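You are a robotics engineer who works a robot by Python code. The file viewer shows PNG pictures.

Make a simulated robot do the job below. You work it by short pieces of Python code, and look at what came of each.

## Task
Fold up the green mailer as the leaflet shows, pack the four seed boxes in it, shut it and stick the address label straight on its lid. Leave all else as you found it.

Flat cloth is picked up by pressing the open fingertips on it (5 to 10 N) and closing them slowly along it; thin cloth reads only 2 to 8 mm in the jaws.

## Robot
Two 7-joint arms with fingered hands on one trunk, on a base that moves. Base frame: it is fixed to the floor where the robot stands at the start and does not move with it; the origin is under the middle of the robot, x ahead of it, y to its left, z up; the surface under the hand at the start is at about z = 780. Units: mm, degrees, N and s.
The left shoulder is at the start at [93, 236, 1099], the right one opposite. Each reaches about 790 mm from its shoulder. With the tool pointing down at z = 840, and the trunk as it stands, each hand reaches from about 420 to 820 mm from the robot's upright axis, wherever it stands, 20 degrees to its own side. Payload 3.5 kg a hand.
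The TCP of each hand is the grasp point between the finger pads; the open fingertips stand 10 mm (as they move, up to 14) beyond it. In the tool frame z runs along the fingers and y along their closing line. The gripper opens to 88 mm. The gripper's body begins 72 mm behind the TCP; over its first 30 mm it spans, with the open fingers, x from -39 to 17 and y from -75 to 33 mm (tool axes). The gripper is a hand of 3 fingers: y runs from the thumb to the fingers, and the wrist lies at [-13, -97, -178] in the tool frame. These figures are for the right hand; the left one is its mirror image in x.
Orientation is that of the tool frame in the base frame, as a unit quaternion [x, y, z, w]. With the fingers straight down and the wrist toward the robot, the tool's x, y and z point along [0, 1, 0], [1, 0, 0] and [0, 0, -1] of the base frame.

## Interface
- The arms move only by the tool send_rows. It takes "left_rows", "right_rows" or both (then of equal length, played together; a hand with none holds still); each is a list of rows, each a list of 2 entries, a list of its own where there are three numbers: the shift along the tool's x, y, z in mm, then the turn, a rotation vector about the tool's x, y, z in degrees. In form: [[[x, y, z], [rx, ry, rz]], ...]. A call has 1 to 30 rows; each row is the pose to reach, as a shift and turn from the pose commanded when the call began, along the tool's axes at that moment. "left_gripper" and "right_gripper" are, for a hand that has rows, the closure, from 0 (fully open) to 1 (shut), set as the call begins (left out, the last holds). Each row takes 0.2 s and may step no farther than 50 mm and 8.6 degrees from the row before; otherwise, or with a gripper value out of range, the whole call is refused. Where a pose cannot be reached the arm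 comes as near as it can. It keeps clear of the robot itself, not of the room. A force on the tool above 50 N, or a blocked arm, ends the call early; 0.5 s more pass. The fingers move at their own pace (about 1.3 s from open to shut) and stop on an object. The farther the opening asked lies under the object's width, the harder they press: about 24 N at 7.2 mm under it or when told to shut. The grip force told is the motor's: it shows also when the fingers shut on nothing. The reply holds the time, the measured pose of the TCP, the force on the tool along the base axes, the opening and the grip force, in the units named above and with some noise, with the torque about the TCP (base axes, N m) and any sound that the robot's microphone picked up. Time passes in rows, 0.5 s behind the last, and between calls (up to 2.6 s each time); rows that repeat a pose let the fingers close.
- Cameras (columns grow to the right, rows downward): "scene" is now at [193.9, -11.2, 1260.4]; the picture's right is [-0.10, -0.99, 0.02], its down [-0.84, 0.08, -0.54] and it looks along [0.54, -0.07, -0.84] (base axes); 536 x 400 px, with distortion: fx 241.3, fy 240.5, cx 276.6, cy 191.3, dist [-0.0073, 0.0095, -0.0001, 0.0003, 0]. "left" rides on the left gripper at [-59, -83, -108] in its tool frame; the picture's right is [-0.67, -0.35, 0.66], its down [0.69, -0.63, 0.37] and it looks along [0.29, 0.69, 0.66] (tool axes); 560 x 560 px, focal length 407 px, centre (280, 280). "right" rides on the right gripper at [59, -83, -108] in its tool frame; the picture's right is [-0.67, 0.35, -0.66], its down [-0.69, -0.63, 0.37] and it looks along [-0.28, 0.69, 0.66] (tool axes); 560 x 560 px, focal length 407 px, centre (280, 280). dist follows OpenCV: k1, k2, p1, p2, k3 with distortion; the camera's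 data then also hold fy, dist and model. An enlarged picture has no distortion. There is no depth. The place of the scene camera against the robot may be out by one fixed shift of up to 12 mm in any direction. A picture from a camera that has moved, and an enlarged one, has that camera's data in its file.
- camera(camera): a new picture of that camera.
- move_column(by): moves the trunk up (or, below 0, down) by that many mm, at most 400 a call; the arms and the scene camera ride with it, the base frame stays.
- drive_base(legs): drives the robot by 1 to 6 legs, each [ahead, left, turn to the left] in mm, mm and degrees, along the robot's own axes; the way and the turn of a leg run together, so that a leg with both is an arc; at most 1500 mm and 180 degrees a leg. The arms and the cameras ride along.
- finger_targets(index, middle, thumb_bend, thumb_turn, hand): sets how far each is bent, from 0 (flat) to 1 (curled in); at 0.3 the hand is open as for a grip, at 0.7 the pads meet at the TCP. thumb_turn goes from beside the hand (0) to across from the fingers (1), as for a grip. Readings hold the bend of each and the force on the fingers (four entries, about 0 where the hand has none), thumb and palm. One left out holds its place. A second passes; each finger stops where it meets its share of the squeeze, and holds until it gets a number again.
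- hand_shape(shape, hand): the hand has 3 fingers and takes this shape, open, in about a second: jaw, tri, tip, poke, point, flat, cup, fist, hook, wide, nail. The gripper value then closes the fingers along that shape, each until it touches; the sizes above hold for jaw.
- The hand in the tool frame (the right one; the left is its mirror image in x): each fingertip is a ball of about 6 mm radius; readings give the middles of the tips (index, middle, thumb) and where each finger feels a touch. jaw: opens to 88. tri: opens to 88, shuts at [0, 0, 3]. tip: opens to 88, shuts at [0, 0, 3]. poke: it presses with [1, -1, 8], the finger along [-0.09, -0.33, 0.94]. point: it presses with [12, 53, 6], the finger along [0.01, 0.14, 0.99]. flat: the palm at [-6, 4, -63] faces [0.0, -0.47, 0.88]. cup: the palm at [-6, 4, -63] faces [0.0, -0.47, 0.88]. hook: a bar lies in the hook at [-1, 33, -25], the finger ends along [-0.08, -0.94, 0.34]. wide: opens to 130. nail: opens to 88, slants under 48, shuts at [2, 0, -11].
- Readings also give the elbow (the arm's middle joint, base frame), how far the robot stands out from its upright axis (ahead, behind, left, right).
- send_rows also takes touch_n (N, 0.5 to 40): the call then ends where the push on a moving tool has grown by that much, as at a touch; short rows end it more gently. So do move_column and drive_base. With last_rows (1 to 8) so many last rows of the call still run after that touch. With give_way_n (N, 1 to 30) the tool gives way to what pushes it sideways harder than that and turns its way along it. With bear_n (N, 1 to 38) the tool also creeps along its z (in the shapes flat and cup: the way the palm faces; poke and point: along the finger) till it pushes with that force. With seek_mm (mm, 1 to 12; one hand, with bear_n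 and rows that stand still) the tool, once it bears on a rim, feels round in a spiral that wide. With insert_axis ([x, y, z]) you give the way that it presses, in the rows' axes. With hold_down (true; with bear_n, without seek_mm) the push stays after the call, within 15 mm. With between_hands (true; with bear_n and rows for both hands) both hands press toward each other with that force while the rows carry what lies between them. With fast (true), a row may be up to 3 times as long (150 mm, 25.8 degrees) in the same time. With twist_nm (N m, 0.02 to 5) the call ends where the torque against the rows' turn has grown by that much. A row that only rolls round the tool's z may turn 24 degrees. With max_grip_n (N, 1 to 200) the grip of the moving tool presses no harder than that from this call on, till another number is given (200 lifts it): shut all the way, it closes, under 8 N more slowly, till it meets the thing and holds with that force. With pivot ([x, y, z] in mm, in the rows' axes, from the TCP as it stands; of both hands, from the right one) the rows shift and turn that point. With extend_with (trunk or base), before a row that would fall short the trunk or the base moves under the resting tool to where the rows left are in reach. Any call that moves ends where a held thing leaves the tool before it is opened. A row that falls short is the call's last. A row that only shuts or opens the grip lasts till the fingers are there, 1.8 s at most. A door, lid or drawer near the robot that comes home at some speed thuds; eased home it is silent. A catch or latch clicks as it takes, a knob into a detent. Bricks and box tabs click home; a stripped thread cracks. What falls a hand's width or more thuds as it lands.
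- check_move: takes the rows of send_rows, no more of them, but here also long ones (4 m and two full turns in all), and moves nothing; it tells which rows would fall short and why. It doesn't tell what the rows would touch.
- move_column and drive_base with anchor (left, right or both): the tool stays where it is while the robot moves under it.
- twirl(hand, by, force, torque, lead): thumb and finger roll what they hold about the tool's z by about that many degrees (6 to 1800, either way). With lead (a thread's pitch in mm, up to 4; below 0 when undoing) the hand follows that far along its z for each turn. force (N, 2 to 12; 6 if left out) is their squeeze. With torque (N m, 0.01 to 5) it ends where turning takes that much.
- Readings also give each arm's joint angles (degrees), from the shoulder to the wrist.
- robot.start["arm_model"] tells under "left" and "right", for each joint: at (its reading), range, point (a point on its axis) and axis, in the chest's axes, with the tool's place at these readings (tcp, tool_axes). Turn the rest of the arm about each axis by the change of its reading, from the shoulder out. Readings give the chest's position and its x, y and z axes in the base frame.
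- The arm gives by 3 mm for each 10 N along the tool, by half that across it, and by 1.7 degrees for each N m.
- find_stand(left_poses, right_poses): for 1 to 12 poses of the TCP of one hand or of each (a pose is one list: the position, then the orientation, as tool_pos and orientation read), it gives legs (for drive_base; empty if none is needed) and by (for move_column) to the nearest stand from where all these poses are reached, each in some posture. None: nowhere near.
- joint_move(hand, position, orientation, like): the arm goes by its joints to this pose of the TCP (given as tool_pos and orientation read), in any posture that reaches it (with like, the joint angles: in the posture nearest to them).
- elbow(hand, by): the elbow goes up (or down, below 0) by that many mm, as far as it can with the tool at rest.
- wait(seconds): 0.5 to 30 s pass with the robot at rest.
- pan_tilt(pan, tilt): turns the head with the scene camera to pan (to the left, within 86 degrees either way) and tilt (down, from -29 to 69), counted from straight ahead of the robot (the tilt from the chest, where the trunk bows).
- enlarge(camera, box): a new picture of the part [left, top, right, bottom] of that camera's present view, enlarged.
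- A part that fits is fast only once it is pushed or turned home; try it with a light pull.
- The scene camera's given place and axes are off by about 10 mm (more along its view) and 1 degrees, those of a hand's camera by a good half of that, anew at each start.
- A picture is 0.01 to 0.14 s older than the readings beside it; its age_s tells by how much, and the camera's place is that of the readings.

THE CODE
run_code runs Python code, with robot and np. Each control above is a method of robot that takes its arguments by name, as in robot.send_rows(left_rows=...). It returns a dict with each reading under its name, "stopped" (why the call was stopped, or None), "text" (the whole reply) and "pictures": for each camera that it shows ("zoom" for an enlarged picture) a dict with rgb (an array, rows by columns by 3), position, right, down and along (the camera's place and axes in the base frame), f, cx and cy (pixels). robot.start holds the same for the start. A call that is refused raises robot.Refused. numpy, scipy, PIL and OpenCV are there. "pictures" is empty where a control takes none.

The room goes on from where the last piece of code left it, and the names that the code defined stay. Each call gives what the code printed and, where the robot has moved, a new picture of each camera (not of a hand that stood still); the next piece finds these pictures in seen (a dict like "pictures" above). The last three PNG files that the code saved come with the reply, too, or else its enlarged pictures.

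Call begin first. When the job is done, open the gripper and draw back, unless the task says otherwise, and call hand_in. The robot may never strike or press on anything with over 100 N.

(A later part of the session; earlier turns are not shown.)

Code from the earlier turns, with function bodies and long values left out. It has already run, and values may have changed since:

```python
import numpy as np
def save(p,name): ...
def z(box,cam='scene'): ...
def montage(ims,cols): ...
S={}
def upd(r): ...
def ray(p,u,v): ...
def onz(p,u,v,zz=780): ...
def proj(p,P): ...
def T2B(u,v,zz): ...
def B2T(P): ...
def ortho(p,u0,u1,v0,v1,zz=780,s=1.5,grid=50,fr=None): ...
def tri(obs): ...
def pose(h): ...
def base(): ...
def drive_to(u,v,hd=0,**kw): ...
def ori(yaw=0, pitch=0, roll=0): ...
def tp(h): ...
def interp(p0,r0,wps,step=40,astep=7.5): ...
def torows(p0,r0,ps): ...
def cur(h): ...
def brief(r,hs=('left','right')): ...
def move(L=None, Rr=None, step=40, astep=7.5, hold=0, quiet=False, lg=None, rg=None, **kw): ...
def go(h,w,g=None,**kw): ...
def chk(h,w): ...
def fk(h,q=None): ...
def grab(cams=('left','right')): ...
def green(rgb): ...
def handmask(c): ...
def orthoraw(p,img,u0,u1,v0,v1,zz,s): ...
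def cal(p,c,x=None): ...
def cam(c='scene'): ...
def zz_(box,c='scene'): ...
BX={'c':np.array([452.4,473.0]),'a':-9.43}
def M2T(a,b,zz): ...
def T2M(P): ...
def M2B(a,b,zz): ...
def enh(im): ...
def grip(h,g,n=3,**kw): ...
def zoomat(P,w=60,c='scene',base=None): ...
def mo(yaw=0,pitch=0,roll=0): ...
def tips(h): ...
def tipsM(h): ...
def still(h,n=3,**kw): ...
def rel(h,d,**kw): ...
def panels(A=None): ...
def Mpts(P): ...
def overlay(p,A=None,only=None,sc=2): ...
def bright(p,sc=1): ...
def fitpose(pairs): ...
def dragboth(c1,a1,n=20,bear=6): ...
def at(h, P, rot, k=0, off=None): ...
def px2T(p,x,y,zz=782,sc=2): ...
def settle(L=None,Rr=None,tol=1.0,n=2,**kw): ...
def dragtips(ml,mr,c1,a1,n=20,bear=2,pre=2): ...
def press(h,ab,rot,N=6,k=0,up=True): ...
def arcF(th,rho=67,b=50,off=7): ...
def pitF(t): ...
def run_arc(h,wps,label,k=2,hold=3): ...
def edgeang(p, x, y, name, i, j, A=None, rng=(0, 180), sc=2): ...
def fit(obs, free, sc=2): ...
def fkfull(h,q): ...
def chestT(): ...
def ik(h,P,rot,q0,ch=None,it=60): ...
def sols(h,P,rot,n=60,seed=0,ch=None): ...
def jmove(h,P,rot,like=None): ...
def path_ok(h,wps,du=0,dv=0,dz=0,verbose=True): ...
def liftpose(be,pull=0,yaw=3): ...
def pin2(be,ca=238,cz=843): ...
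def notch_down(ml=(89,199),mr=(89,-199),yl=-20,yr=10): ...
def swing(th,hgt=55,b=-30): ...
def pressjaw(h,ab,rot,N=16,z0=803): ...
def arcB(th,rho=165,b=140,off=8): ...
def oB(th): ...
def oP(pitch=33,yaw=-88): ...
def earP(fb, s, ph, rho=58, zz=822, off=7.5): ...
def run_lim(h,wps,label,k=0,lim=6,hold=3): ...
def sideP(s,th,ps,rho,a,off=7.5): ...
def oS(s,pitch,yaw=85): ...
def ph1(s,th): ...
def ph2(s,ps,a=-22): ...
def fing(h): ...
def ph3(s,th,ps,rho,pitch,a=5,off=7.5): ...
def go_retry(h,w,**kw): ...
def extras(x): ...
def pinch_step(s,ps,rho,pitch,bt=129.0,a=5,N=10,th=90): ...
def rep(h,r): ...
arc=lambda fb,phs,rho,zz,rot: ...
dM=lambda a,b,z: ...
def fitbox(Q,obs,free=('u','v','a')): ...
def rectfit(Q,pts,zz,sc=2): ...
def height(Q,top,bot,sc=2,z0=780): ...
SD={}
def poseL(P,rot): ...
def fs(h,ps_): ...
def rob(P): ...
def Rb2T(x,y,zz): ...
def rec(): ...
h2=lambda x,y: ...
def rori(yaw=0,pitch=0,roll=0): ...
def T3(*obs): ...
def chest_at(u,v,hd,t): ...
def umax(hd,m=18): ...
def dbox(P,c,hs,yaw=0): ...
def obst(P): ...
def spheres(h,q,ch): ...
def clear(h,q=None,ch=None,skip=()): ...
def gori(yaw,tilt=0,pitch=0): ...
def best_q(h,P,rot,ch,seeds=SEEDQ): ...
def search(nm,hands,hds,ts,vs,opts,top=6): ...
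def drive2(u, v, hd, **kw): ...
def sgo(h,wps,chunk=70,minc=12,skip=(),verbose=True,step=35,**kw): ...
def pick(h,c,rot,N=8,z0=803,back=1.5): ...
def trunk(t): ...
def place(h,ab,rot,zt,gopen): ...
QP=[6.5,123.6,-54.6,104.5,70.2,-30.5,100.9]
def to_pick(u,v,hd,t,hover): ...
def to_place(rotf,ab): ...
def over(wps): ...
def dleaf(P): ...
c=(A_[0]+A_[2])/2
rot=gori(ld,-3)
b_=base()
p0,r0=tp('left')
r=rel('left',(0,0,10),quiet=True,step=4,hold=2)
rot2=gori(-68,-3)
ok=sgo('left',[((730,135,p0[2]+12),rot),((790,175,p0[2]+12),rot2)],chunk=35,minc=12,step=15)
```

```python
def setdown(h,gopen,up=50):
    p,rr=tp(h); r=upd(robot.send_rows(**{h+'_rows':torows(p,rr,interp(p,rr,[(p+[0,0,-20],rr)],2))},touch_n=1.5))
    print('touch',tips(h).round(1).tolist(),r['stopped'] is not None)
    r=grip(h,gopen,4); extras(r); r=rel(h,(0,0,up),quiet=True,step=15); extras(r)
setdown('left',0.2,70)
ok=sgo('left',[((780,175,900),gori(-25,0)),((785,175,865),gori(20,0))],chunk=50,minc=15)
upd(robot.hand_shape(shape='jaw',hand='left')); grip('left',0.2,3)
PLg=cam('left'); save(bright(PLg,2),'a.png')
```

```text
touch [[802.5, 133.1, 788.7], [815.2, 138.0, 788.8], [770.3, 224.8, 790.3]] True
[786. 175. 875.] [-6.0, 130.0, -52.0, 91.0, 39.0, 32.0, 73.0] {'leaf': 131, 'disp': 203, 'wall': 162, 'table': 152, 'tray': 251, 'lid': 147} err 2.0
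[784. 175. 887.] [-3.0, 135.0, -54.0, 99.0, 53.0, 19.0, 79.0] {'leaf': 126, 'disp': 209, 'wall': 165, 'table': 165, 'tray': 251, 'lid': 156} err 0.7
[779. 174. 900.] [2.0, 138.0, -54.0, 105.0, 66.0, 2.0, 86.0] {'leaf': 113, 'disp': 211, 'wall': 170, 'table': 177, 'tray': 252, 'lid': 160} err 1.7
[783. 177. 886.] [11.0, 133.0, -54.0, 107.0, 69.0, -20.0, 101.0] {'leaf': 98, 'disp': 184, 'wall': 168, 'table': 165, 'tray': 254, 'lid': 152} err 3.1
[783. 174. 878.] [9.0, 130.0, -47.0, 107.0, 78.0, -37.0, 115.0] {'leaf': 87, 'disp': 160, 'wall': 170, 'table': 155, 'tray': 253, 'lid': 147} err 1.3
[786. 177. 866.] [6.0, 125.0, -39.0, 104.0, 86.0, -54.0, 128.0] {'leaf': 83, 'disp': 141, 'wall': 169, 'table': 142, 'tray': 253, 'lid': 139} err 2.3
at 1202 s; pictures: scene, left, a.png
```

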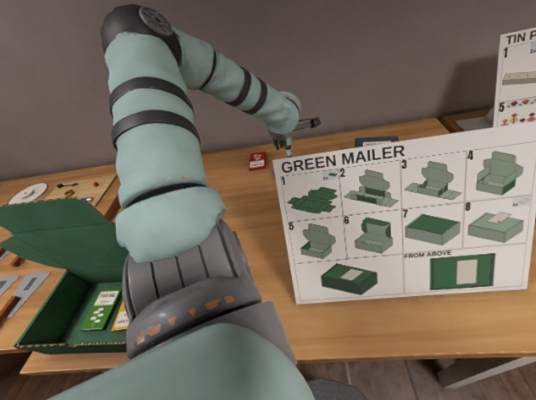

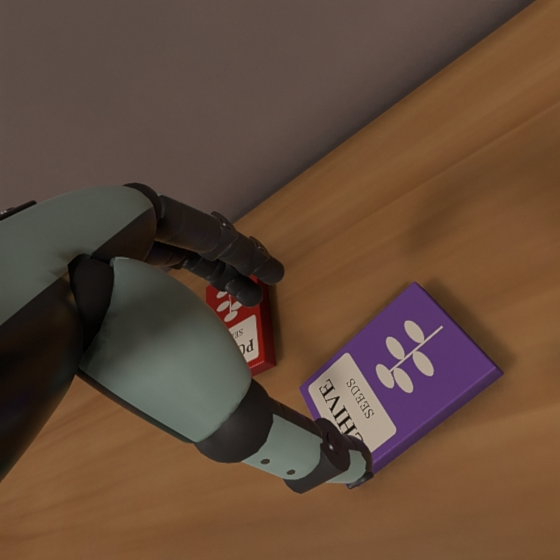

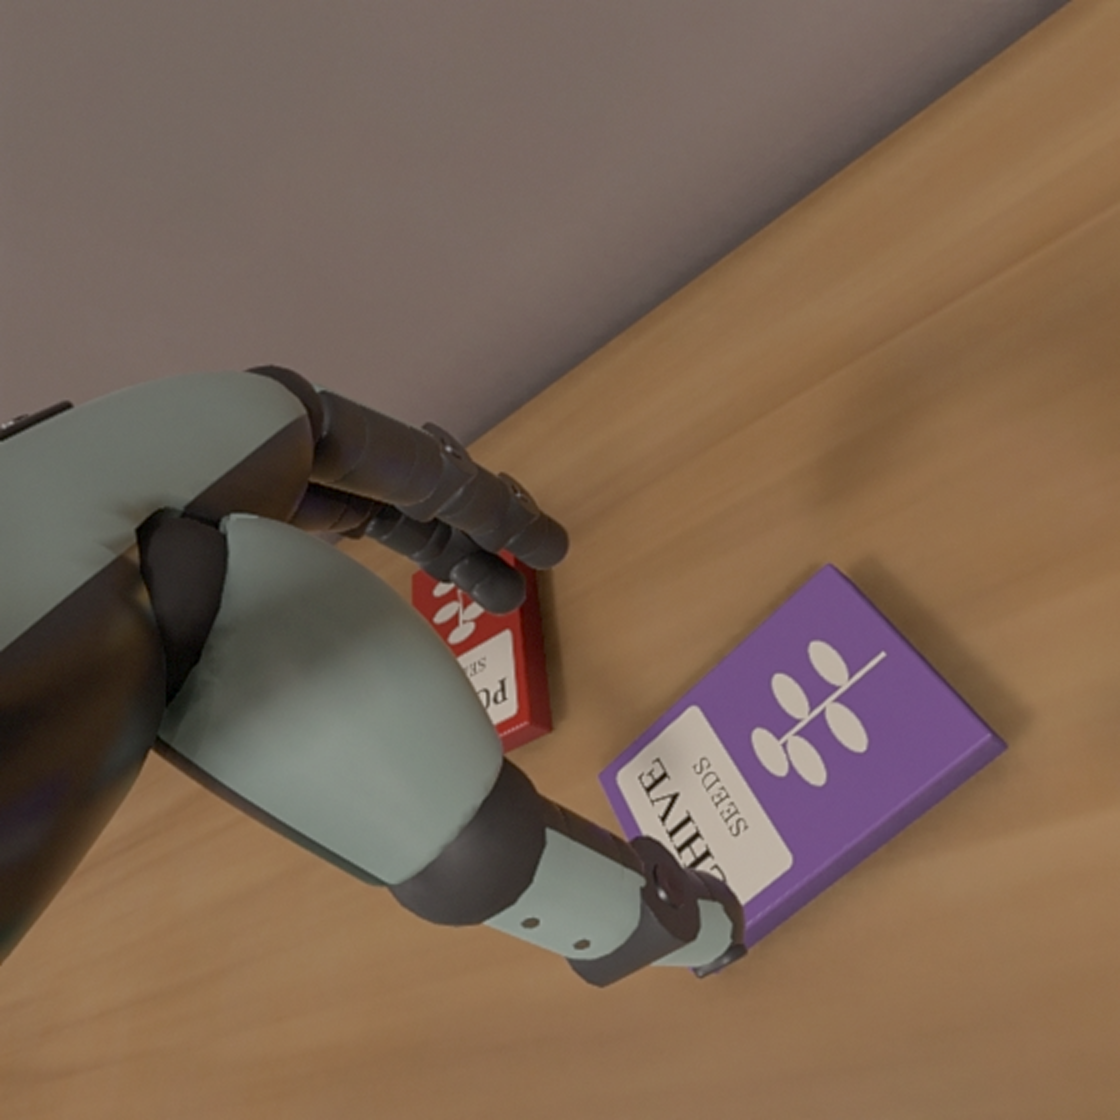

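```python
def three(P,pts,zz=791.5):
    A_=[px2T(P,*p,zz) for p in pts]; c=(A_[0]+A_[2])/2; e=A_[0]-A_[1]; ld=np.degrees(np.arctan2(e[1],e[0]))
    print(c.round(1),round(ld,1),np.linalg.norm(A_[0]-A_[1]).round(1),np.linalg.norm(A_[2]-A_[1]).round(1)); return c,ld
c,ld=three(PLg,[(598,776),(828,563),(993,735)])
rot=gori(ld-90,0)
ok=sgo('left',[(np.r_[c,810],rot)],chunk=20,minc=15,step=12)
if ok:
    pick('left',c,rot,back=1.0); print(clear('left'))
    r=rel('left',(0,0,25),quiet=True,step=6,hold=3); print(S['left_finger_gap'],S['left_finger forces'],S['left_touch']); extras(r)
    sgo('left',[((785,180,875),gori(0,0))],verbose=False,step=20)
```

```text
[787.7 177.6] 111.0 86.9 57.3
[785. 176. 845.] [4.0, 120.0, -38.0, 103.0, 83.0, -56.0, 130.0] {'leaf': 76, 'disp': 127, 'wall': 168, 'table': 122, 'tray': 252, 'lid': 131} err 3.0
[790. 177. 829.] [4.0, 117.0, -36.0, 102.0, 80.0, -58.0, 131.0] {'leaf': 74, 'disp': 117, 'wall': 165, 'table': 106, 'tray': 252, 'lid': 124} err 2.7
[786. 176. 811.] [4.0, 112.0, -36.0, 101.0, 78.0, -62.0, 134.0] {'leaf': 69, 'disp': 104, 'wall': 168, 'table': 88, 'tray': 252, 'lid': 113} err 1.9
touch [[831.7, 191.2, 785.5], [825.6, 203.5, 787.0], [750.9, 164.7, 787.0]] True
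tips [[830.0, 187.0, 788.1], [824.0, 199.4, 789.5], [749.0, 161.3, 790.4]]
gap 52.6 [4.3, 3.2, 0.0, 0.0, 7.6, 0.0] [[821.1, 184.4, 789.1], [816.8, 196.4, 788.4], [758.0, 165.2, 791.0]] [0.  0.  0.2]
{'leaf': 71, 'disp': 97, 'wall': 165, 'table': 69, 'tray': 252, 'lid': 102}
52.5 [4.2, 3.2, 0.1, 0.0, 7.4, 0.1] [[-6.5, 30.0, 3.3], [9.7, 30.5, 3.1], [0.6, -27.5, 2.7]]
[784. 178. 878.] [6.0, 132.0, -48.0, 107.0, 72.0, -29.0, 113.0] {'leaf': 90, 'disp': 167, 'wall': 168, 'table': 155, 'tray': 252, 'lid': 151} err 3.8
at 1216 s; pictures: scene, left
```

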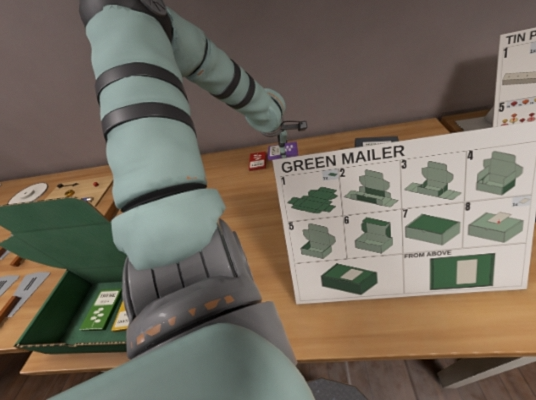

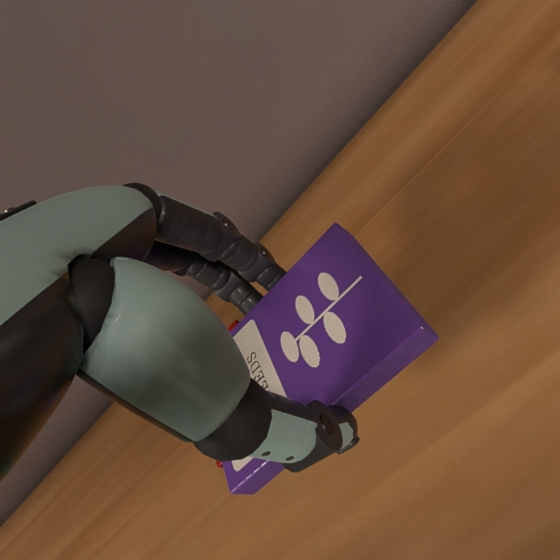

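```python
rot=gori(0,0)
sgo('left',[((795,185,806),rot)],verbose=False,step=15,chunk=40)
p,rr=tp('left'); r=upd(robot.send_rows(left_rows=torows(p,rr,interp(p,rr,[(p+[0,0,-20],rr)],2)),touch_n=1.5)); print(tips('left').round(1).tolist())
grip('left',0.27,4)
p,rr=tp('left'); r=upd(robot.send_rows(left_rows=torows(p,rr,interp(p,rr,[(p+[0,0,-10],rr)],1)),touch_n=1.5)); print(tips('left').round(1).tolist(),r['stopped'] is not None)
r=grip('left',1.0,8,max_grip_n=8); print('gap',S['left_finger_gap'],S['left_finger forces'],tips('left').round(1).tolist(),B2T(S['left_mean force']).round(1))
r=rel('left',(0,0,25),quiet=True,step=6,hold=3); print(S['left_finger_gap'],S['left_finger forces'],S['left_touch'],S['left_fingertips']); extras(r)
sgo('left',[((785,180,875),rot)],verbose=False,step=20)
```

```text
[795. 185. 806.] [5.0, 117.0, -47.0, 101.0, 60.0, -35.0, 119.0] {'leaf': 84, 'disp': 131, 'wall': 156, 'table': 84, 'tray': 252, 'lid': 123} err 0.5
[[827.6, 179.5, 788.7], [828.1, 193.9, 787.7], [762.4, 186.1, 788.8]]
[[832.1, 179.4, 787.4], [831.9, 193.4, 787.5], [754.3, 185.5, 788.9]] True
gap 54.2 [4.7, 2.9, 0.0, 0.1, 7.3, 0.0] [[826.8, 180.7, 788.0], [827.3, 193.8, 787.9], [760.8, 185.5, 787.4]] [ 0.2 -0.1  0.2]
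53.7 [5.0, 2.9, 0.0, 0.1, 7.8, 0.0] [[-4.6, 28.8, 2.8], [9.3, 29.3, 2.9], [0.1, -28.4, 3.3]] [[-4.3, 33.1, 3.1], [9.1, 33.4, 3.6], [0.2, -32.9, 3.5]]
[787. 181. 876.] [6.0, 131.0, -48.0, 106.0, 72.0, -29.0, 112.0] {'leaf': 91, 'disp': 168, 'wall': 166, 'table': 154, 'tray': 253, 'lid': 150} err 2.8
at 1229 s; pictures: scene, left
```

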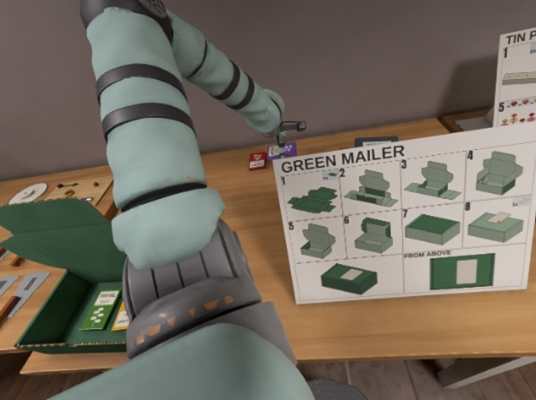

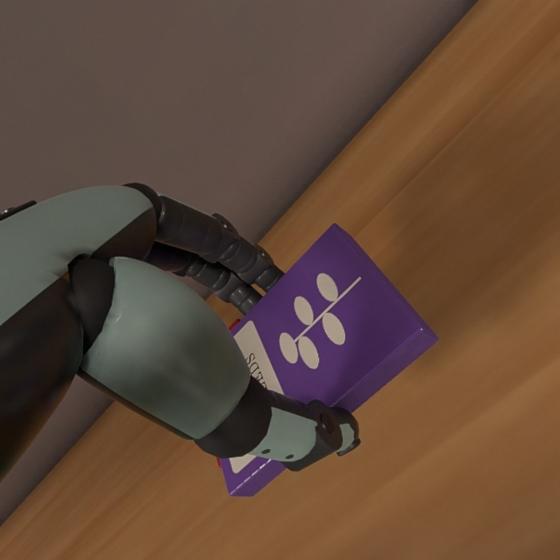

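```python
to_place(None,None)
rotp=gori(BX['a']-88,0)
over([((260,900,1140),gori(0,0)),((290,700,1120),gori(-60,0)),(M2T(-20,42,1100),rotp)])
Q2=zoomat(M2T(0,0,840),110); save(overlay(Q2),'c.png')
```

```text
trunk None [-440.0, 14.0] [ 787.  180. 1138.] [ -79. -221. 1192.]
{'leaf': 241, 'disp': 394, 'wall': 166, 'table': 414, 'tray': 466, 'lid': 291}
drive None (array([-148.02294794,  475.27791542]), np.float64(-2.0))
[ 219. 1121. 1139.] 53.8 [2.7, 109.1, -31.7, 96.1, 80.0, -57.7, 102.2]
[ 359.  630. 1101.] [53.0, 47.0, -45.0, 79.0, 123.0, -86.0, -31.0] {'leaf': 465, 'disp': 759, 'wall': 567, 'table': 379, 'tray': 299, 'lid': 113} err 1.6
trunk None [-248.0, 206.0] [361. 633. 911.] [ 173.  168. 1004.]
{'leaf': 432, 'disp': 701, 'wall': 569, 'table': 187, 'tray': 107, 'lid': 42} [53.4, 53.0, -41.5, 90.6, 121.0, -84.9, -25.6] 52.7
at 1253 s; pictures: scene, right, left, c.png
```

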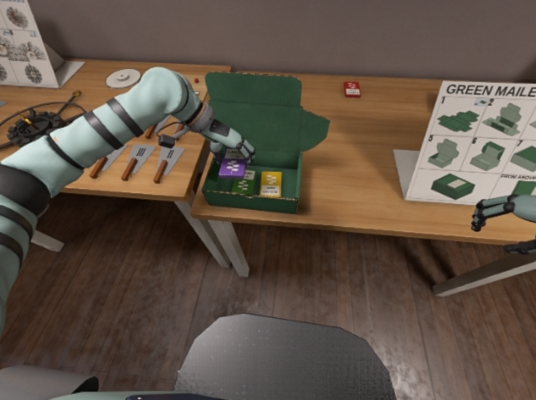

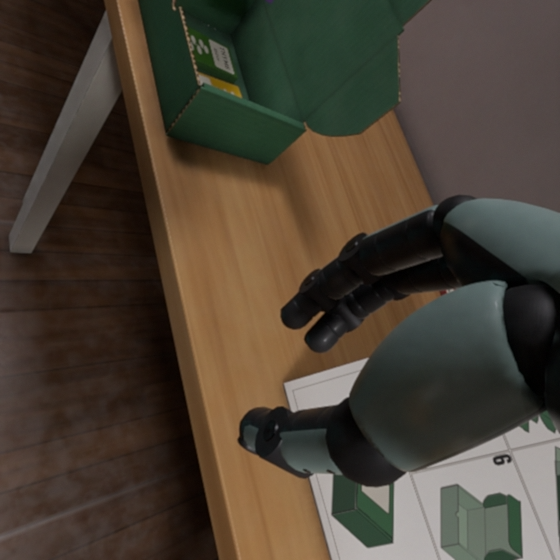

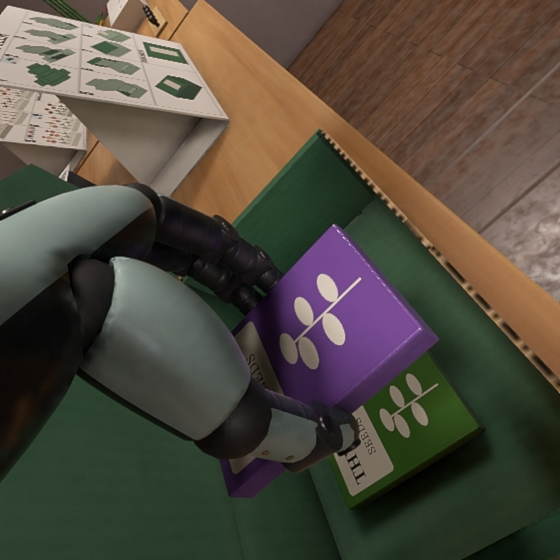

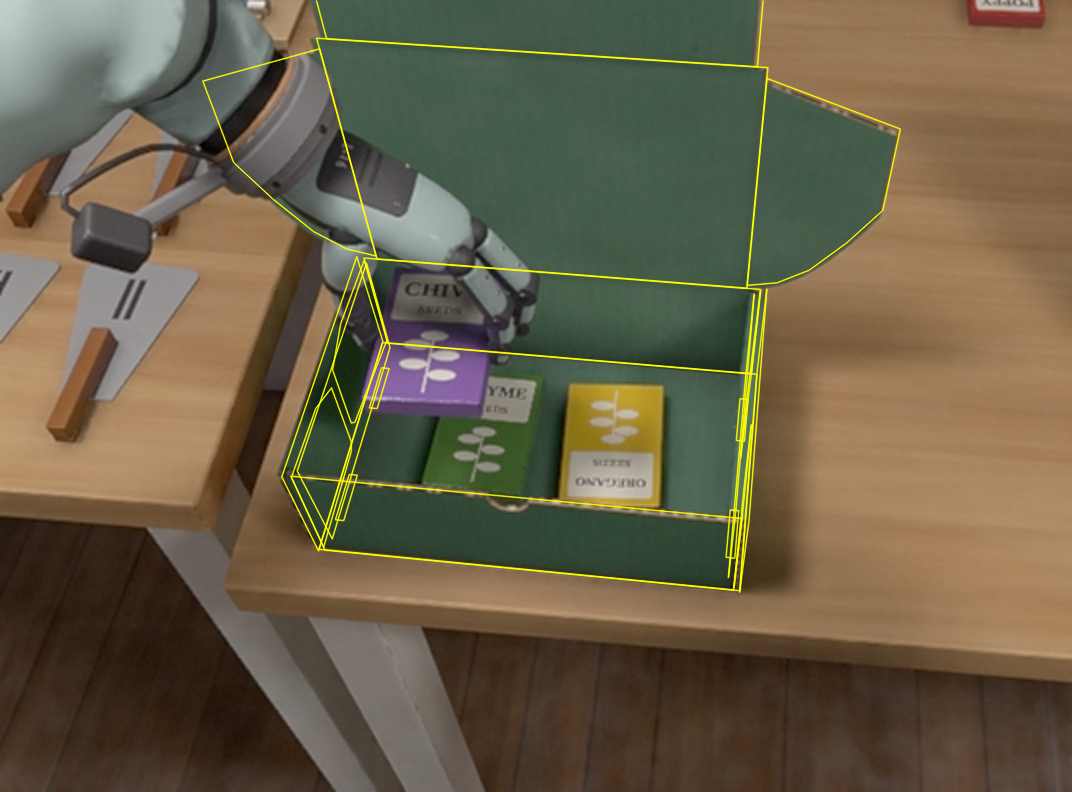

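```python
place('left',(8,38),rotp,804,0.25)
Q2=zoomat(M2T(0,0,820),100); save(bright(Q2,2),'c.png')
to_pick(50,215,-66,-230,((810,280),ori(0,0)))
```

```text
touch [[4.4, 6.8, 802.4], [19.0, 8.0, 802.6], [7.4, 73.2, 803.8]] True [0.  0.5 0.2]
    stopped in row 8 (left hand) the force on the tool changed by as much as was asked; the commanded pose now lies on the row's line, as far along as the tool got
gap 67.0
trunk None [-440.0, 14.0] [ 356.  630. 1100.] [ 172.  169. 1193.]
[ 146. 1130. 1139.] [-0.0, 125.0, -50.0, 106.0, 69.0, -32.0, 109.0] {'leaf': 839, 'disp': 1144, 'wall': 810, 'table': 433, 'tray': 497, 'lid': 441} err 1.2
q [-0.3, 125.2, -49.5, 105.7, 68.8, -31.9, 108.6] [  7. 123. -54. 106.  70. -35. 107.] True
drive None (array([  7.47357585, 217.57832076]), np.float64(-65.0))
[ 764.  279. 1141.] [-2.0, 122.0, -49.0, 95.0, 80.0, -29.0, 95.0] {'leaf': 234, 'disp': 438, 'wall': 188, 'table': 417, 'tray': 462, 'lid': 305} err 1.5
pred {'leaf': 145, 'disp': 232, 'wall': 140, 'table': 163, 'tray': 282, 'lid': 158}
at 1288 s; pictures: scene, right, left, c.png
```

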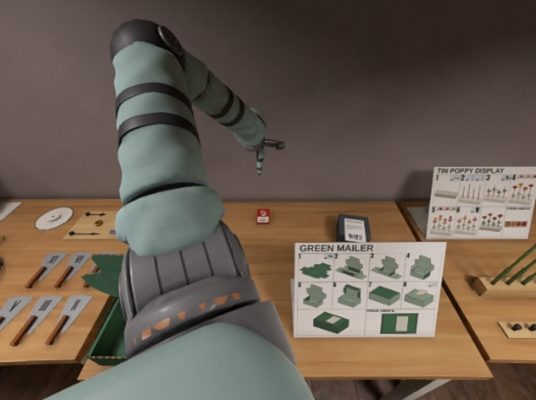

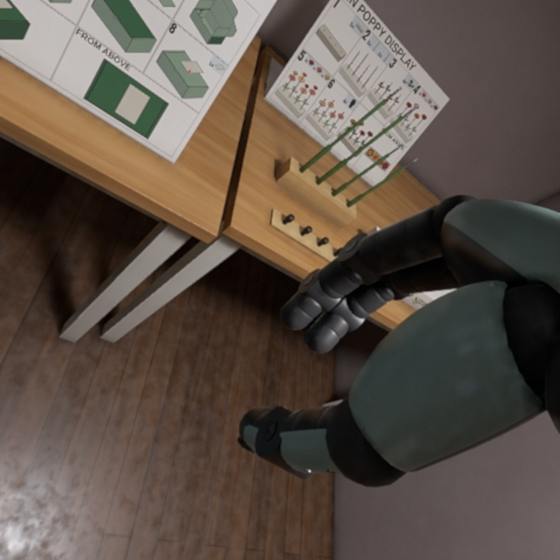

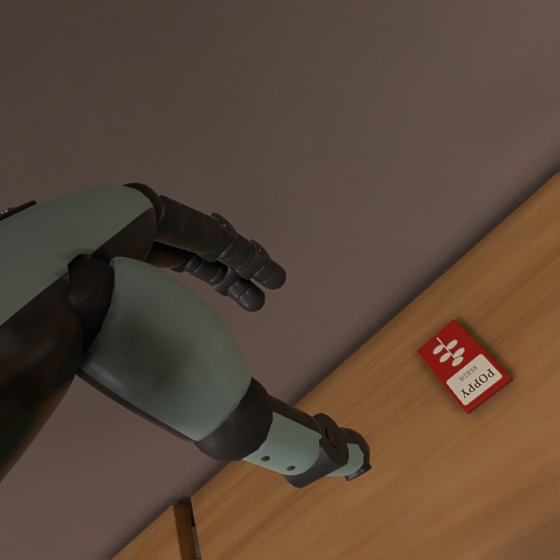

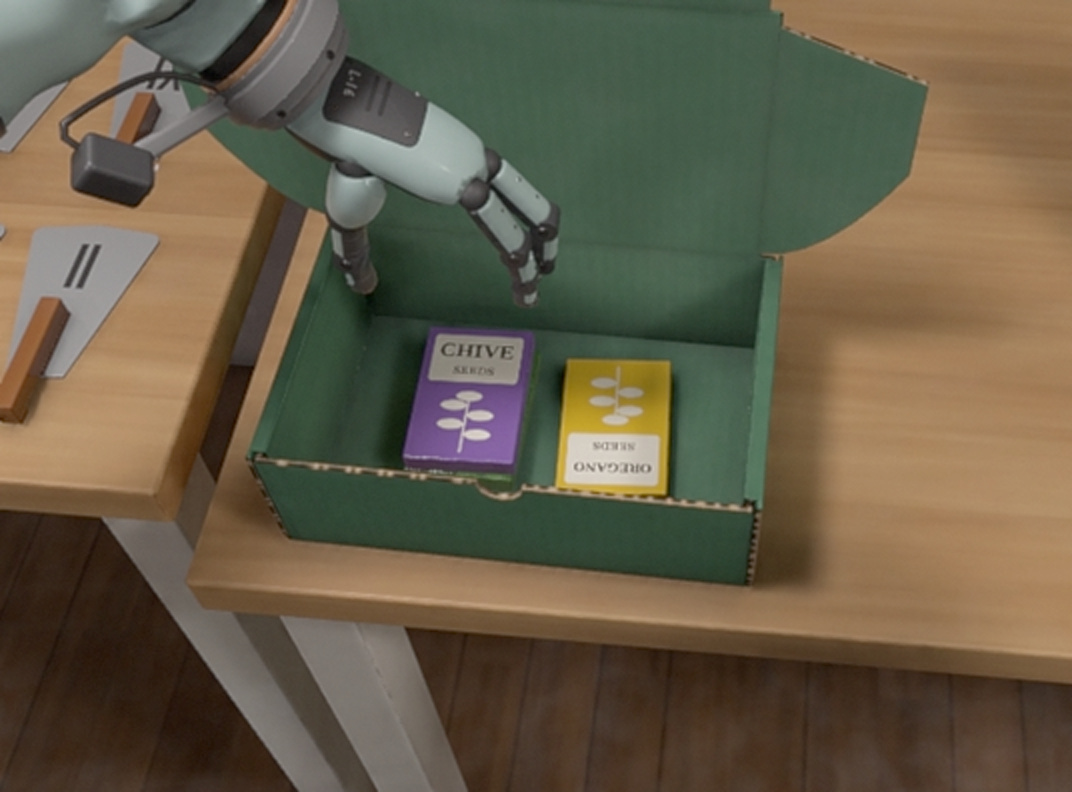

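```python
drive2(48,base()[0][1],base()[1]); print('umax',umax(base()[1],0))
trunk(-205); print(clear('left'))
upd(robot.hand_shape(shape='wide',hand='left')); grip('left',0.2,3)
c,ld=SD['poppy']; rot=gori(ld,0)
sgo('left',[(np.r_[c+[-5,-12],860],rot)],chunk=40,minc=20)
PLg=cam('left'); save(bright(PLg,2),'a.png')
```

```text
drive stopped in leg 1: the robot was blocked (trunk on something outside, left, 0.78 m up); the commanded pose is now the measured one (array([ 41.49594056, 219.13031948]), np.float64(-65.30000000000001))
    the trunk leant on something, up to 34 N 
    stops so far 1
    stopped in leg 1 the robot was blocked (trunk on something outside, left, 0.78 m up); the commanded pose is now the measured one
umax 71.00837385600309
trunk None [-205.0, 249.0] [795. 281. 904.] [ -91. -205.  962.]
    stops so far 1
{'leaf': 150, 'disp': 263, 'wall': 156, 'table': 181, 'tray': 264, 'lid': 160}
[825. 281. 884.] [3.0, 124.0, -59.0, 92.0, 77.0, -13.0, 93.0] {'leaf': 155, 'disp': 254, 'wall': 128, 'table': 158, 'tray': 263, 'lid': 148} err 2.9
    stops so far 1
[854. 275. 859.] [2.0, 116.0, -54.0, 82.0, 88.0, -18.0, 79.0] {'leaf': 154, 'disp': 242, 'wall': 97, 'table': 135, 'tray': 263, 'lid': 128} err 2.7
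    stops so far 1
at 1299 s; pictures: scene, right, left, a.png
```

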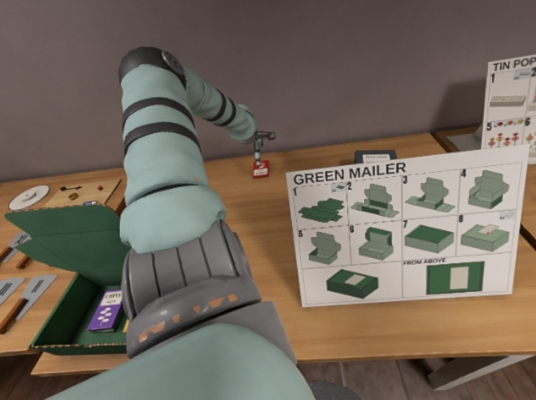

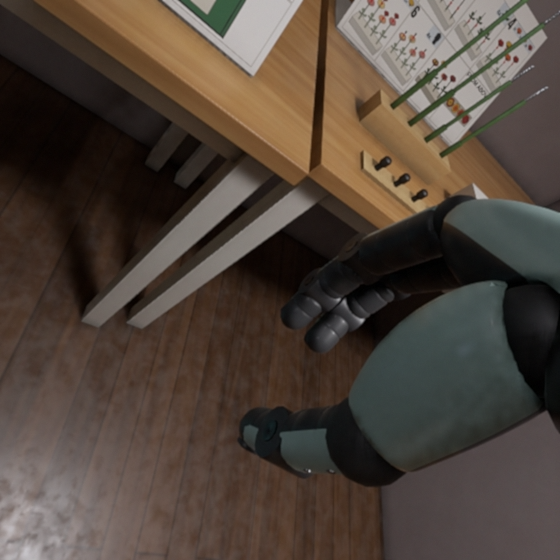

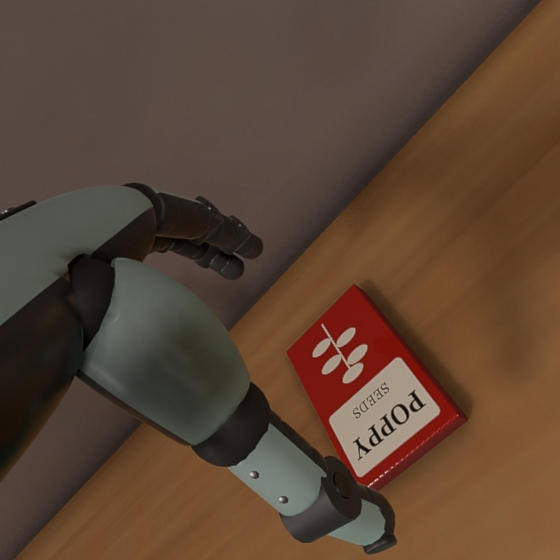

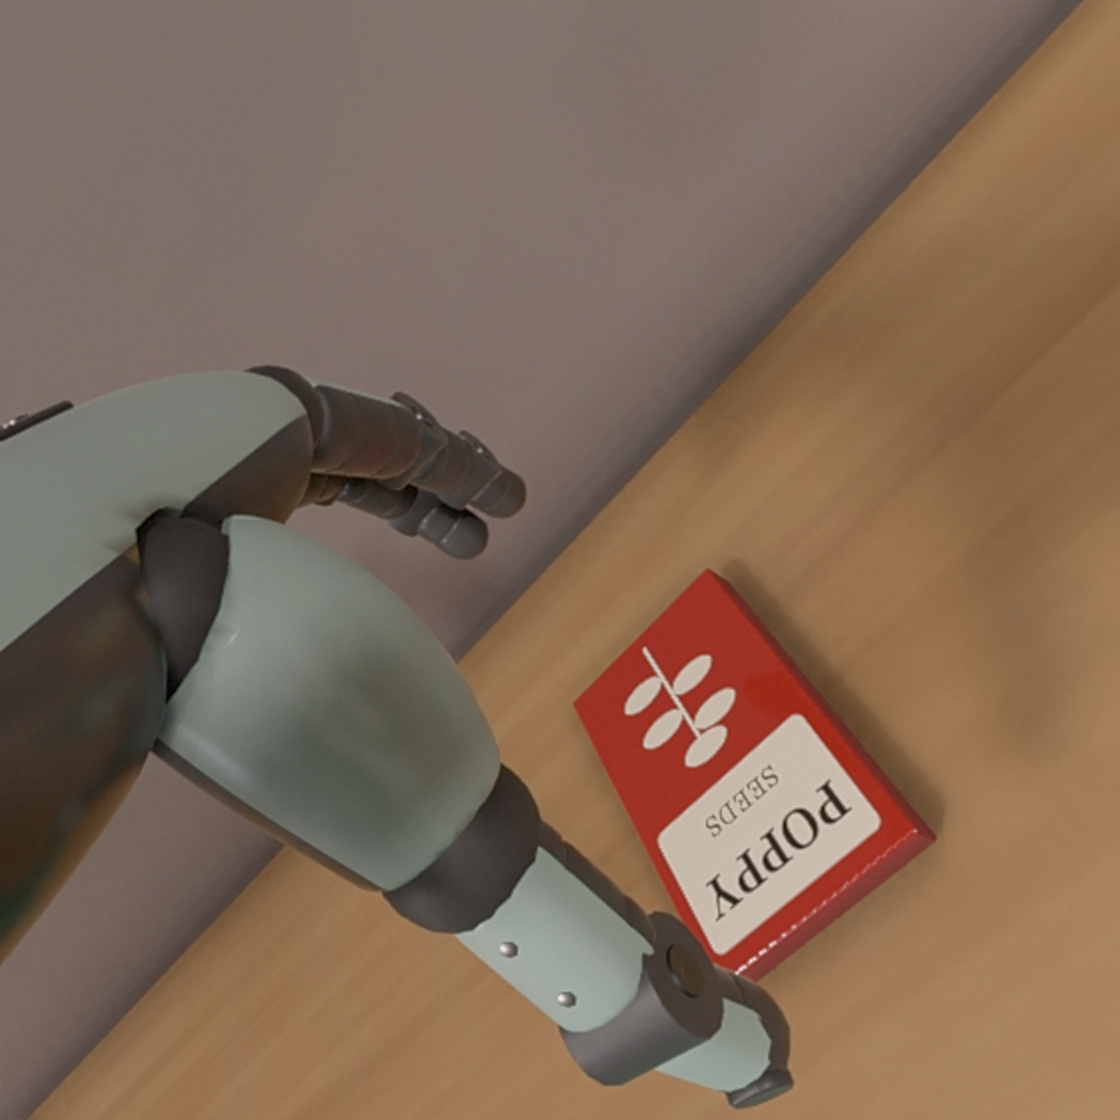

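```python
COL=np.array([(198,160),(-200,160),(198,-160),(-200,-160)])
A_=[px2T(PLg,*p,791.5) for p in[(573,702),(708,569),(921,828)]]; c=(A_[0]+A_[2])/2; e=A_[1]-A_[2]; ld=np.degrees(np.arctan2(e[1],e[0])); print(c,ld,np.linalg.norm(e))
def extras(x):
    for kk in x:
        if kk not in robot.start and not any(w_ in kk for w_ in('mean force','_touch','allow a turn','still pressing')) and not (kk=='stops so far' and x[kk]==STOPS[0]): print('   ',kk,x[kk])
STOPS=[1]
drive2(23,base()[0][1],base()[1]); print('umax',umax(base()[1],0))
rot=gori(ld,0)
ok=sgo('left',[(np.r_[c,850],rot),(np.r_[c,808],rot)],chunk=25,minc=15,step=12)
if ok:
    pick('left',c,rot,z0=799,back=3.0); print(clear('left'),S['left_joint angles'])
```

```text
[867.33693206 281.83975911] 1.999989709877333 85.90010143770083
drive None (array([ 20.81784957, 219.94059912]), np.float64(-65.19999999999999))
umax 43.704091110391516
[852. 278. 854.] [4.0, 112.0, -52.0, 76.0, 95.0, -22.0, 71.0] {'leaf': 151, 'disp': 242, 'wall': 99, 'table': 133, 'tray': 266, 'lid': 118} err 1.7
[868. 282. 850.] [6.0, 108.0, -51.0, 69.0, 102.0, -24.0, 63.0] {'leaf': 148, 'disp': 247, 'wall': 83, 'table': 128, 'tray': 267, 'lid': 108} err 0.8
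[868. 282. 827.] [7.0, 104.0, -51.0, 68.0, 94.0, -24.0, 69.0] {'leaf': 142, 'disp': 236, 'wall': 84, 'table': 106, 'tray': 264, 'lid': 100} err 2.1
[868. 280. 808.] [7.0, 101.0, -51.0, 66.0, 92.0, -25.0, 70.0] {'leaf': 137, 'disp': 230, 'wall': 85, 'table': 86, 'tray': 256, 'lid': 93} err 1.8
touch [[924.8, 279.0, 788.2], [925.3, 292.4, 786.2], [807.9, 280.8, 788.4]] True
tips [[924.3, 279.8, 789.0], [924.2, 293.6, 787.2], [807.3, 280.4, 790.2]]
gap 85.5 [7.4, 3.5, 0.0, 0.0, 8.4, 0.0] [[917.1, 278.6, 787.7], [917.9, 292.3, 786.9], [819.4, 279.9, 787.3]] [0.8 0.1 2.7]
{'leaf': 130, 'disp': 227, 'wall': 83, 'table': 66, 'tray': 244, 'lid': 84} [8.4, 97.6, -51.2, 63.7, 88.2, -25.0, 70.9]
at 1311 s; pictures: scene, right, left
```

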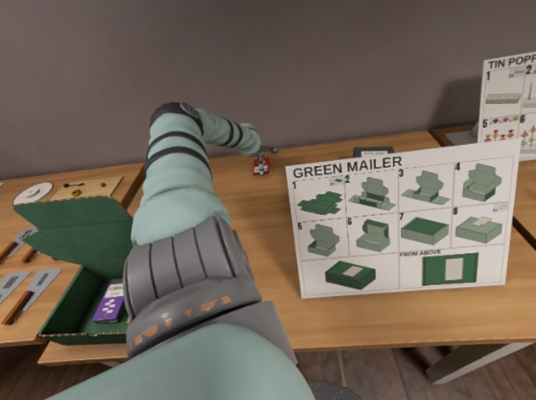

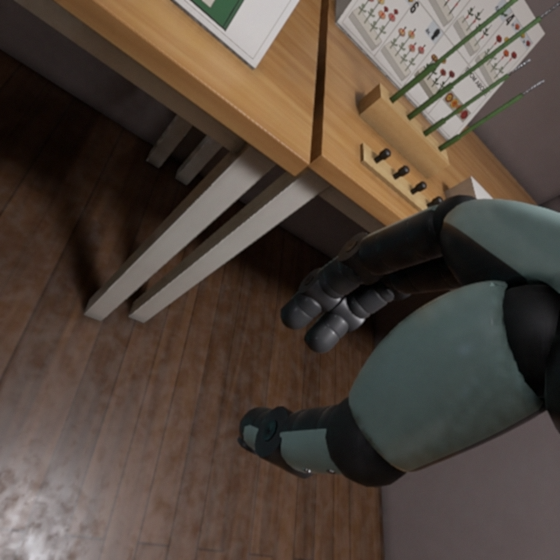

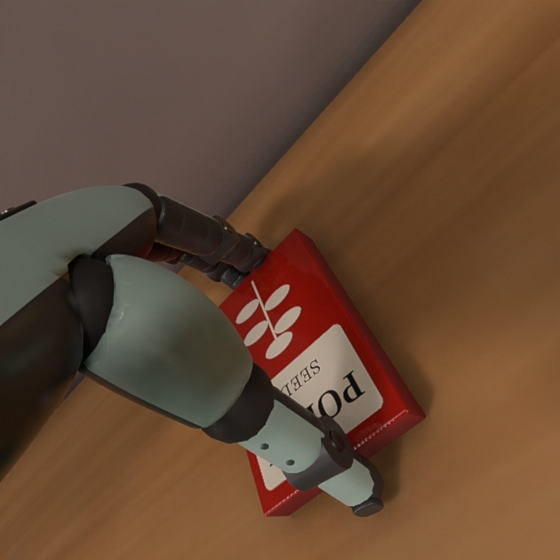

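```python
p0,r0=tp('left')
r=rel('left',(0,0,14),quiet=True,step=5,hold=2); print(S['left_finger_gap'],S['left_finger forces']); extras(r)
ok=sgo('left',[((805,255,p0[2]+14),gori(55,0))],chunk=35,minc=20,step=15)
if ok:
    setdown('left',0.2,70)
    ok=sgo('left',[((800,245,865),gori(-33,0))],chunk=50,minc=15,verbose=False)
    upd(robot.hand_shape(shape='jaw',hand='left')); grip('left',0.2,3)
    PLg=cam('left'); save(bright(PLg,2),'a.png')
```

```text
85.8 [6.4, 2.3, 0.0, 0.1, 8.6, 0.0]
[847. 273. 804.] [11.0, 101.0, -51.0, 73.0, 81.0, -43.0, 105.0] {'leaf': 125, 'disp': 202, 'wall': 105, 'table': 82, 'tray': 258, 'lid': 97} err 2.1
[824. 264. 801.] [16.0, 100.0, -50.0, 76.0, 85.0, -64.0, 127.0] {'leaf': 107, 'disp': 179, 'wall': 129, 'table': 79, 'tray': 256, 'lid': 97} err 2.6
[806. 255. 806.] [21.0, 97.0, -50.0, 76.0, 94.0, -82.0, 145.0] {'leaf': 94, 'disp': 169, 'wall': 150, 'table': 83, 'tray': 253, 'lid': 94} err 2.7
touch [[836.5, 292.6, 787.7], [825.4, 300.7, 786.8], [776.5, 215.5, 787.1]] True
[799. 248. 865.] [-25.0, 124.0, -41.0, 84.0, 57.0, 20.0, 77.0] {'leaf': 150, 'disp': 264, 'wall': 148, 'table': 142, 'tray': 264, 'lid': 152} err 2.7
at 1328 s; pictures: scene, left, a.png
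```

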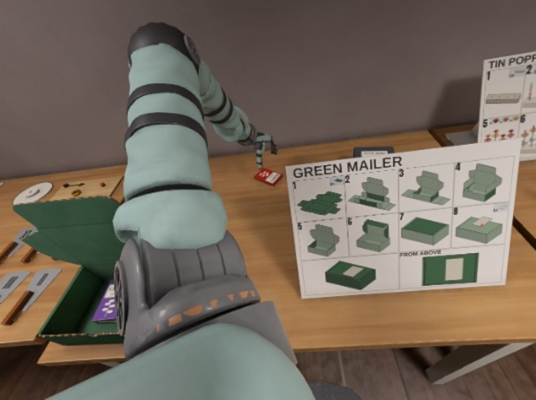

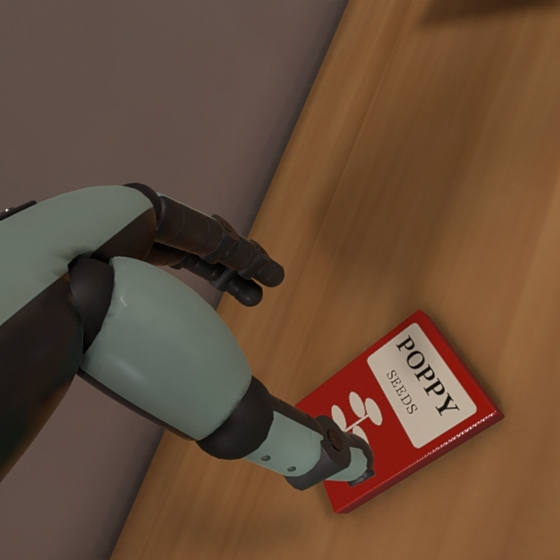

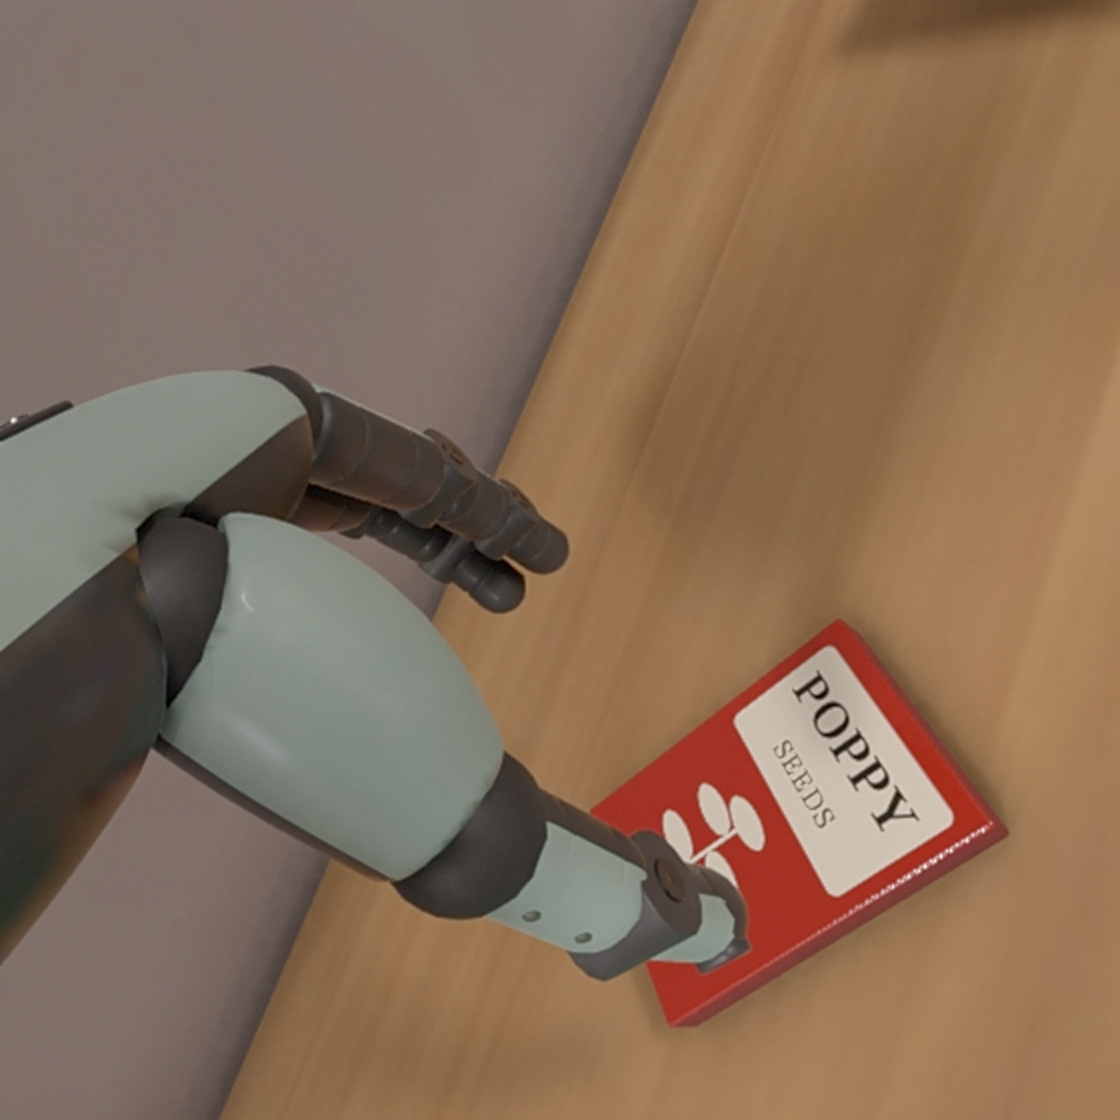

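```python
c,ld=three(PLg,[(670,1023),(995,821),(838,618)])
rot=gori(ld-90,0)
ok=sgo('left',[(np.r_[c,810],rot)],chunk=20,minc=15,step=12)
if ok:
    pick('left',c,rot,back=0.5); print(clear('left'))
    r=rel('left',(0,0,25),quiet=True,step=6,hold=3); print(S['left_finger_gap'],S['left_finger forces'],S['left_touch'],S['left_fingertips']); extras(r)
    sgo('left',[((775,210,905),gori(0,0))],verbose=False,step=20)
```

```text
[800.5 256.6] 53.8 87.2 56.4
[800. 251. 845.] [-25.0, 119.0, -39.0, 83.0, 56.0, 17.0, 75.0] {'leaf': 149, 'disp': 261, 'wall': 149, 'table': 123, 'tray': 264, 'lid': 139} err 1.9
[801. 252. 829.] [-28.0, 115.0, -33.0, 80.0, 47.0, 16.0, 80.0] {'leaf': 151, 'disp': 260, 'wall': 147, 'table': 107, 'tray': 264, 'lid': 126} err 1.8
[802. 257. 810.] [-27.0, 110.0, -30.0, 78.0, 38.0, 14.0, 84.0] {'leaf': 154, 'disp': 261, 'wall': 147, 'table': 88, 'tray': 261, 'lid': 105} err 1.6
touch [[830.4, 228.4, 787.1], [839.2, 238.1, 787.3], [766.2, 280.0, 787.8]] True
tips [[830.5, 228.4, 787.4], [839.5, 239.0, 787.5], [766.5, 280.9, 787.9]]
gap 54.6 [4.3, 3.2, 0.1, 0.0, 7.5, 0.0] [[823.1, 233.3, 787.3], [831.2, 244.6, 788.2], [772.4, 277.0, 788.2]] [ 0.2 -0.2 -0.1]
{'leaf': 152, 'disp': 256, 'wall': 150, 'table': 68, 'tray': 246, 'lid': 89}
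54.7 [4.2, 3.1, 0.1, 0.0, 7.5, 0.0] [[-4.9, 27.6, 3.2], [8.9, 27.7, 3.5], [-0.2, -29.3, 3.1]] [[-5.2, 32.3, 3.6], [8.8, 31.7, 4.0], [0.0, -34.5, 2.7]]
[775. 211. 906.] [-34.0, 147.0, -37.0, 99.0, 162.0, 4.0, 26.0] {'leaf': 97, 'disp': 209, 'wall': 176, 'table': 182, 'tray': 264, 'lid': 189} err 1.2
at 1342 s; pictures: scene, left
```

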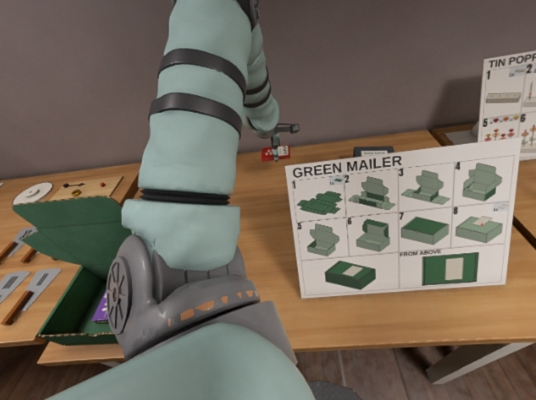

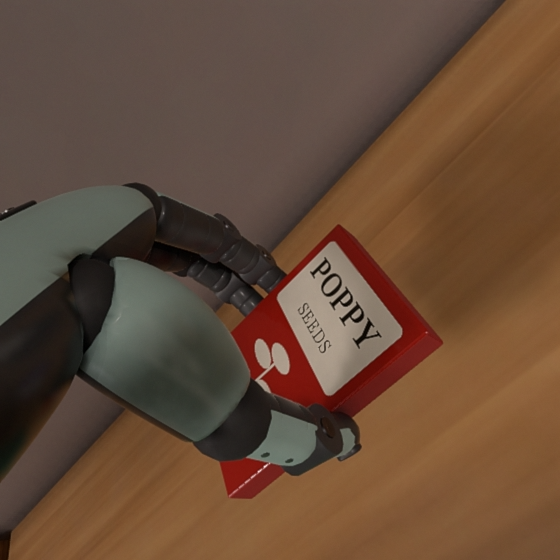

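```python
trunk(-440); print(S['left_joint angles'],B2T(S['left_elbow']).round(),clear('left'))
r=upd(robot.elbow(hand='left',by=-70)); print(S['left_joint angles'],B2T(S['left_elbow']).round(),clear('left'),S['left_finger_gap'],tp('left')[0].round()); extras(r)
```

```text
trunk None [-209.0, 246.0] [774. 210. 908.] [-109. -205.  963.]
    left hand out of reach, approached as far as the arm can row 1
[-32.9, 146.8, -37.9, 99.4, 161.4, 4.1, 26.6] [ 492.  225. 1312.] {'leaf': 98, 'disp': 211, 'wall': 176, 'table': 185, 'tray': 264, 'lid': 190}
[-33.0, 146.8, -37.9, 99.4, 161.4, 4.1, 26.6] [ 492.  225. 1312.] {'leaf': 98, 'disp': 211, 'wall': 176, 'table': 185, 'tray': 264, 'lid': 190} 52.6 [774. 210. 908.]
    left hand out of reach, approached as far as the arm can row 1
at 1343 s; pictures: scene
```

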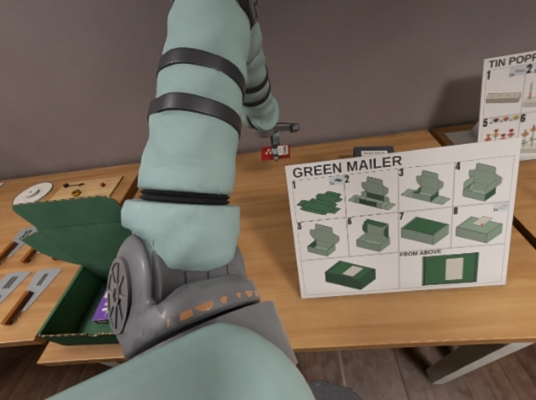

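```python
P,rot=tp('left'); P2=np.array([790,230,905.]); rot=gori(5,0)
q0=np.array(S['left_joint angles']); q1,ok,pts=ik('left',P2,rot,QP); print(ok,q1.round())
C,c_=chestT()
for s in np.linspace(0,1,7):
    q=q0+(q1-q0)*s; p,Rm,_,_=fkfull('left',q); print((C@p+c_).round(),(C@Rm)[:,2].round(2),clear('left',q))
```

```text
True [  8. 125. -52.  97.  82. -32. 102.]
[774. 214. 910.] [-0. -0. -1.] {'leaf': 98, 'disp': 211, 'wall': 176, 'table': 185, 'tray': 264, 'lid': 190}
[766. 216. 912.] [-0.06 -0.04 -1.  ] {'leaf': 109, 'disp': 222, 'wall': 178, 'table': 186, 'tray': 263, 'lid': 187}
[761. 221. 912.] [-0.11 -0.05 -0.99] {'leaf': 116, 'disp': 228, 'wall': 180, 'table': 186, 'tray': 263, 'lid': 184}
[760. 228. 910.] [-0.13 -0.04 -0.99] {'leaf': 121, 'disp': 231, 'wall': 179, 'table': 183, 'tray': 263, 'lid': 180}
[764. 233. 907.] [-0.12 -0.02 -0.99] {'leaf': 122, 'disp': 229, 'wall': 176, 'table': 181, 'tray': 264, 'lid': 175}
[774. 235. 905.] [-0.08 -0.01 -1.  ] {'leaf': 120, 'disp': 223, 'wall': 169, 'table': 179, 'tray': 264, 'lid': 166}
[790. 230. 905.] [-0. -0. -1.] {'leaf': 116, 'disp': 215, 'wall': 161, 'table': 180, 'tray': 265, 'lid': 155}
at 1343 s; pictures: none, as the robot has not moved
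```

```python
jmove('left',P2,rot,like=q1); print(S['left_finger_gap'],S['left_finger forces'])
r=trunk(-440)
if tp('left')[0][2]>1120 and S['left_finger_gap']>45:
    to_place(None,None)
    rotp=gori(BX['a']-86,0)
    over([((260,900,1140),gori(0,0)),((290,700,1120),gori(-60,0)),(M2T(-20,20,1100),rotp)])
    Q2=zoomat(M2T(0,0,840),110); save(overlay(Q2),'c.png')
```

```text
Traceback (most recent call last):
  File "code173", line 1, in <module>
    jmove('left',P2,rot,like=q1); print(S['left_finger_gap'],S['left_finger forces'])
    ~~~~~^^^^^^^^^^^^^^^^^^^^^^^
  File "code35", line 5, in jmove
    r=upd(robot.joint_move(**a)); brief(r,(h,)); print(S[h+'_joint angles']); return r
          ~~~~~~~~~~~~~~~~^^^^^
Refused: it found no way there; nothing moved
at 1343 s; pictures: scene
```

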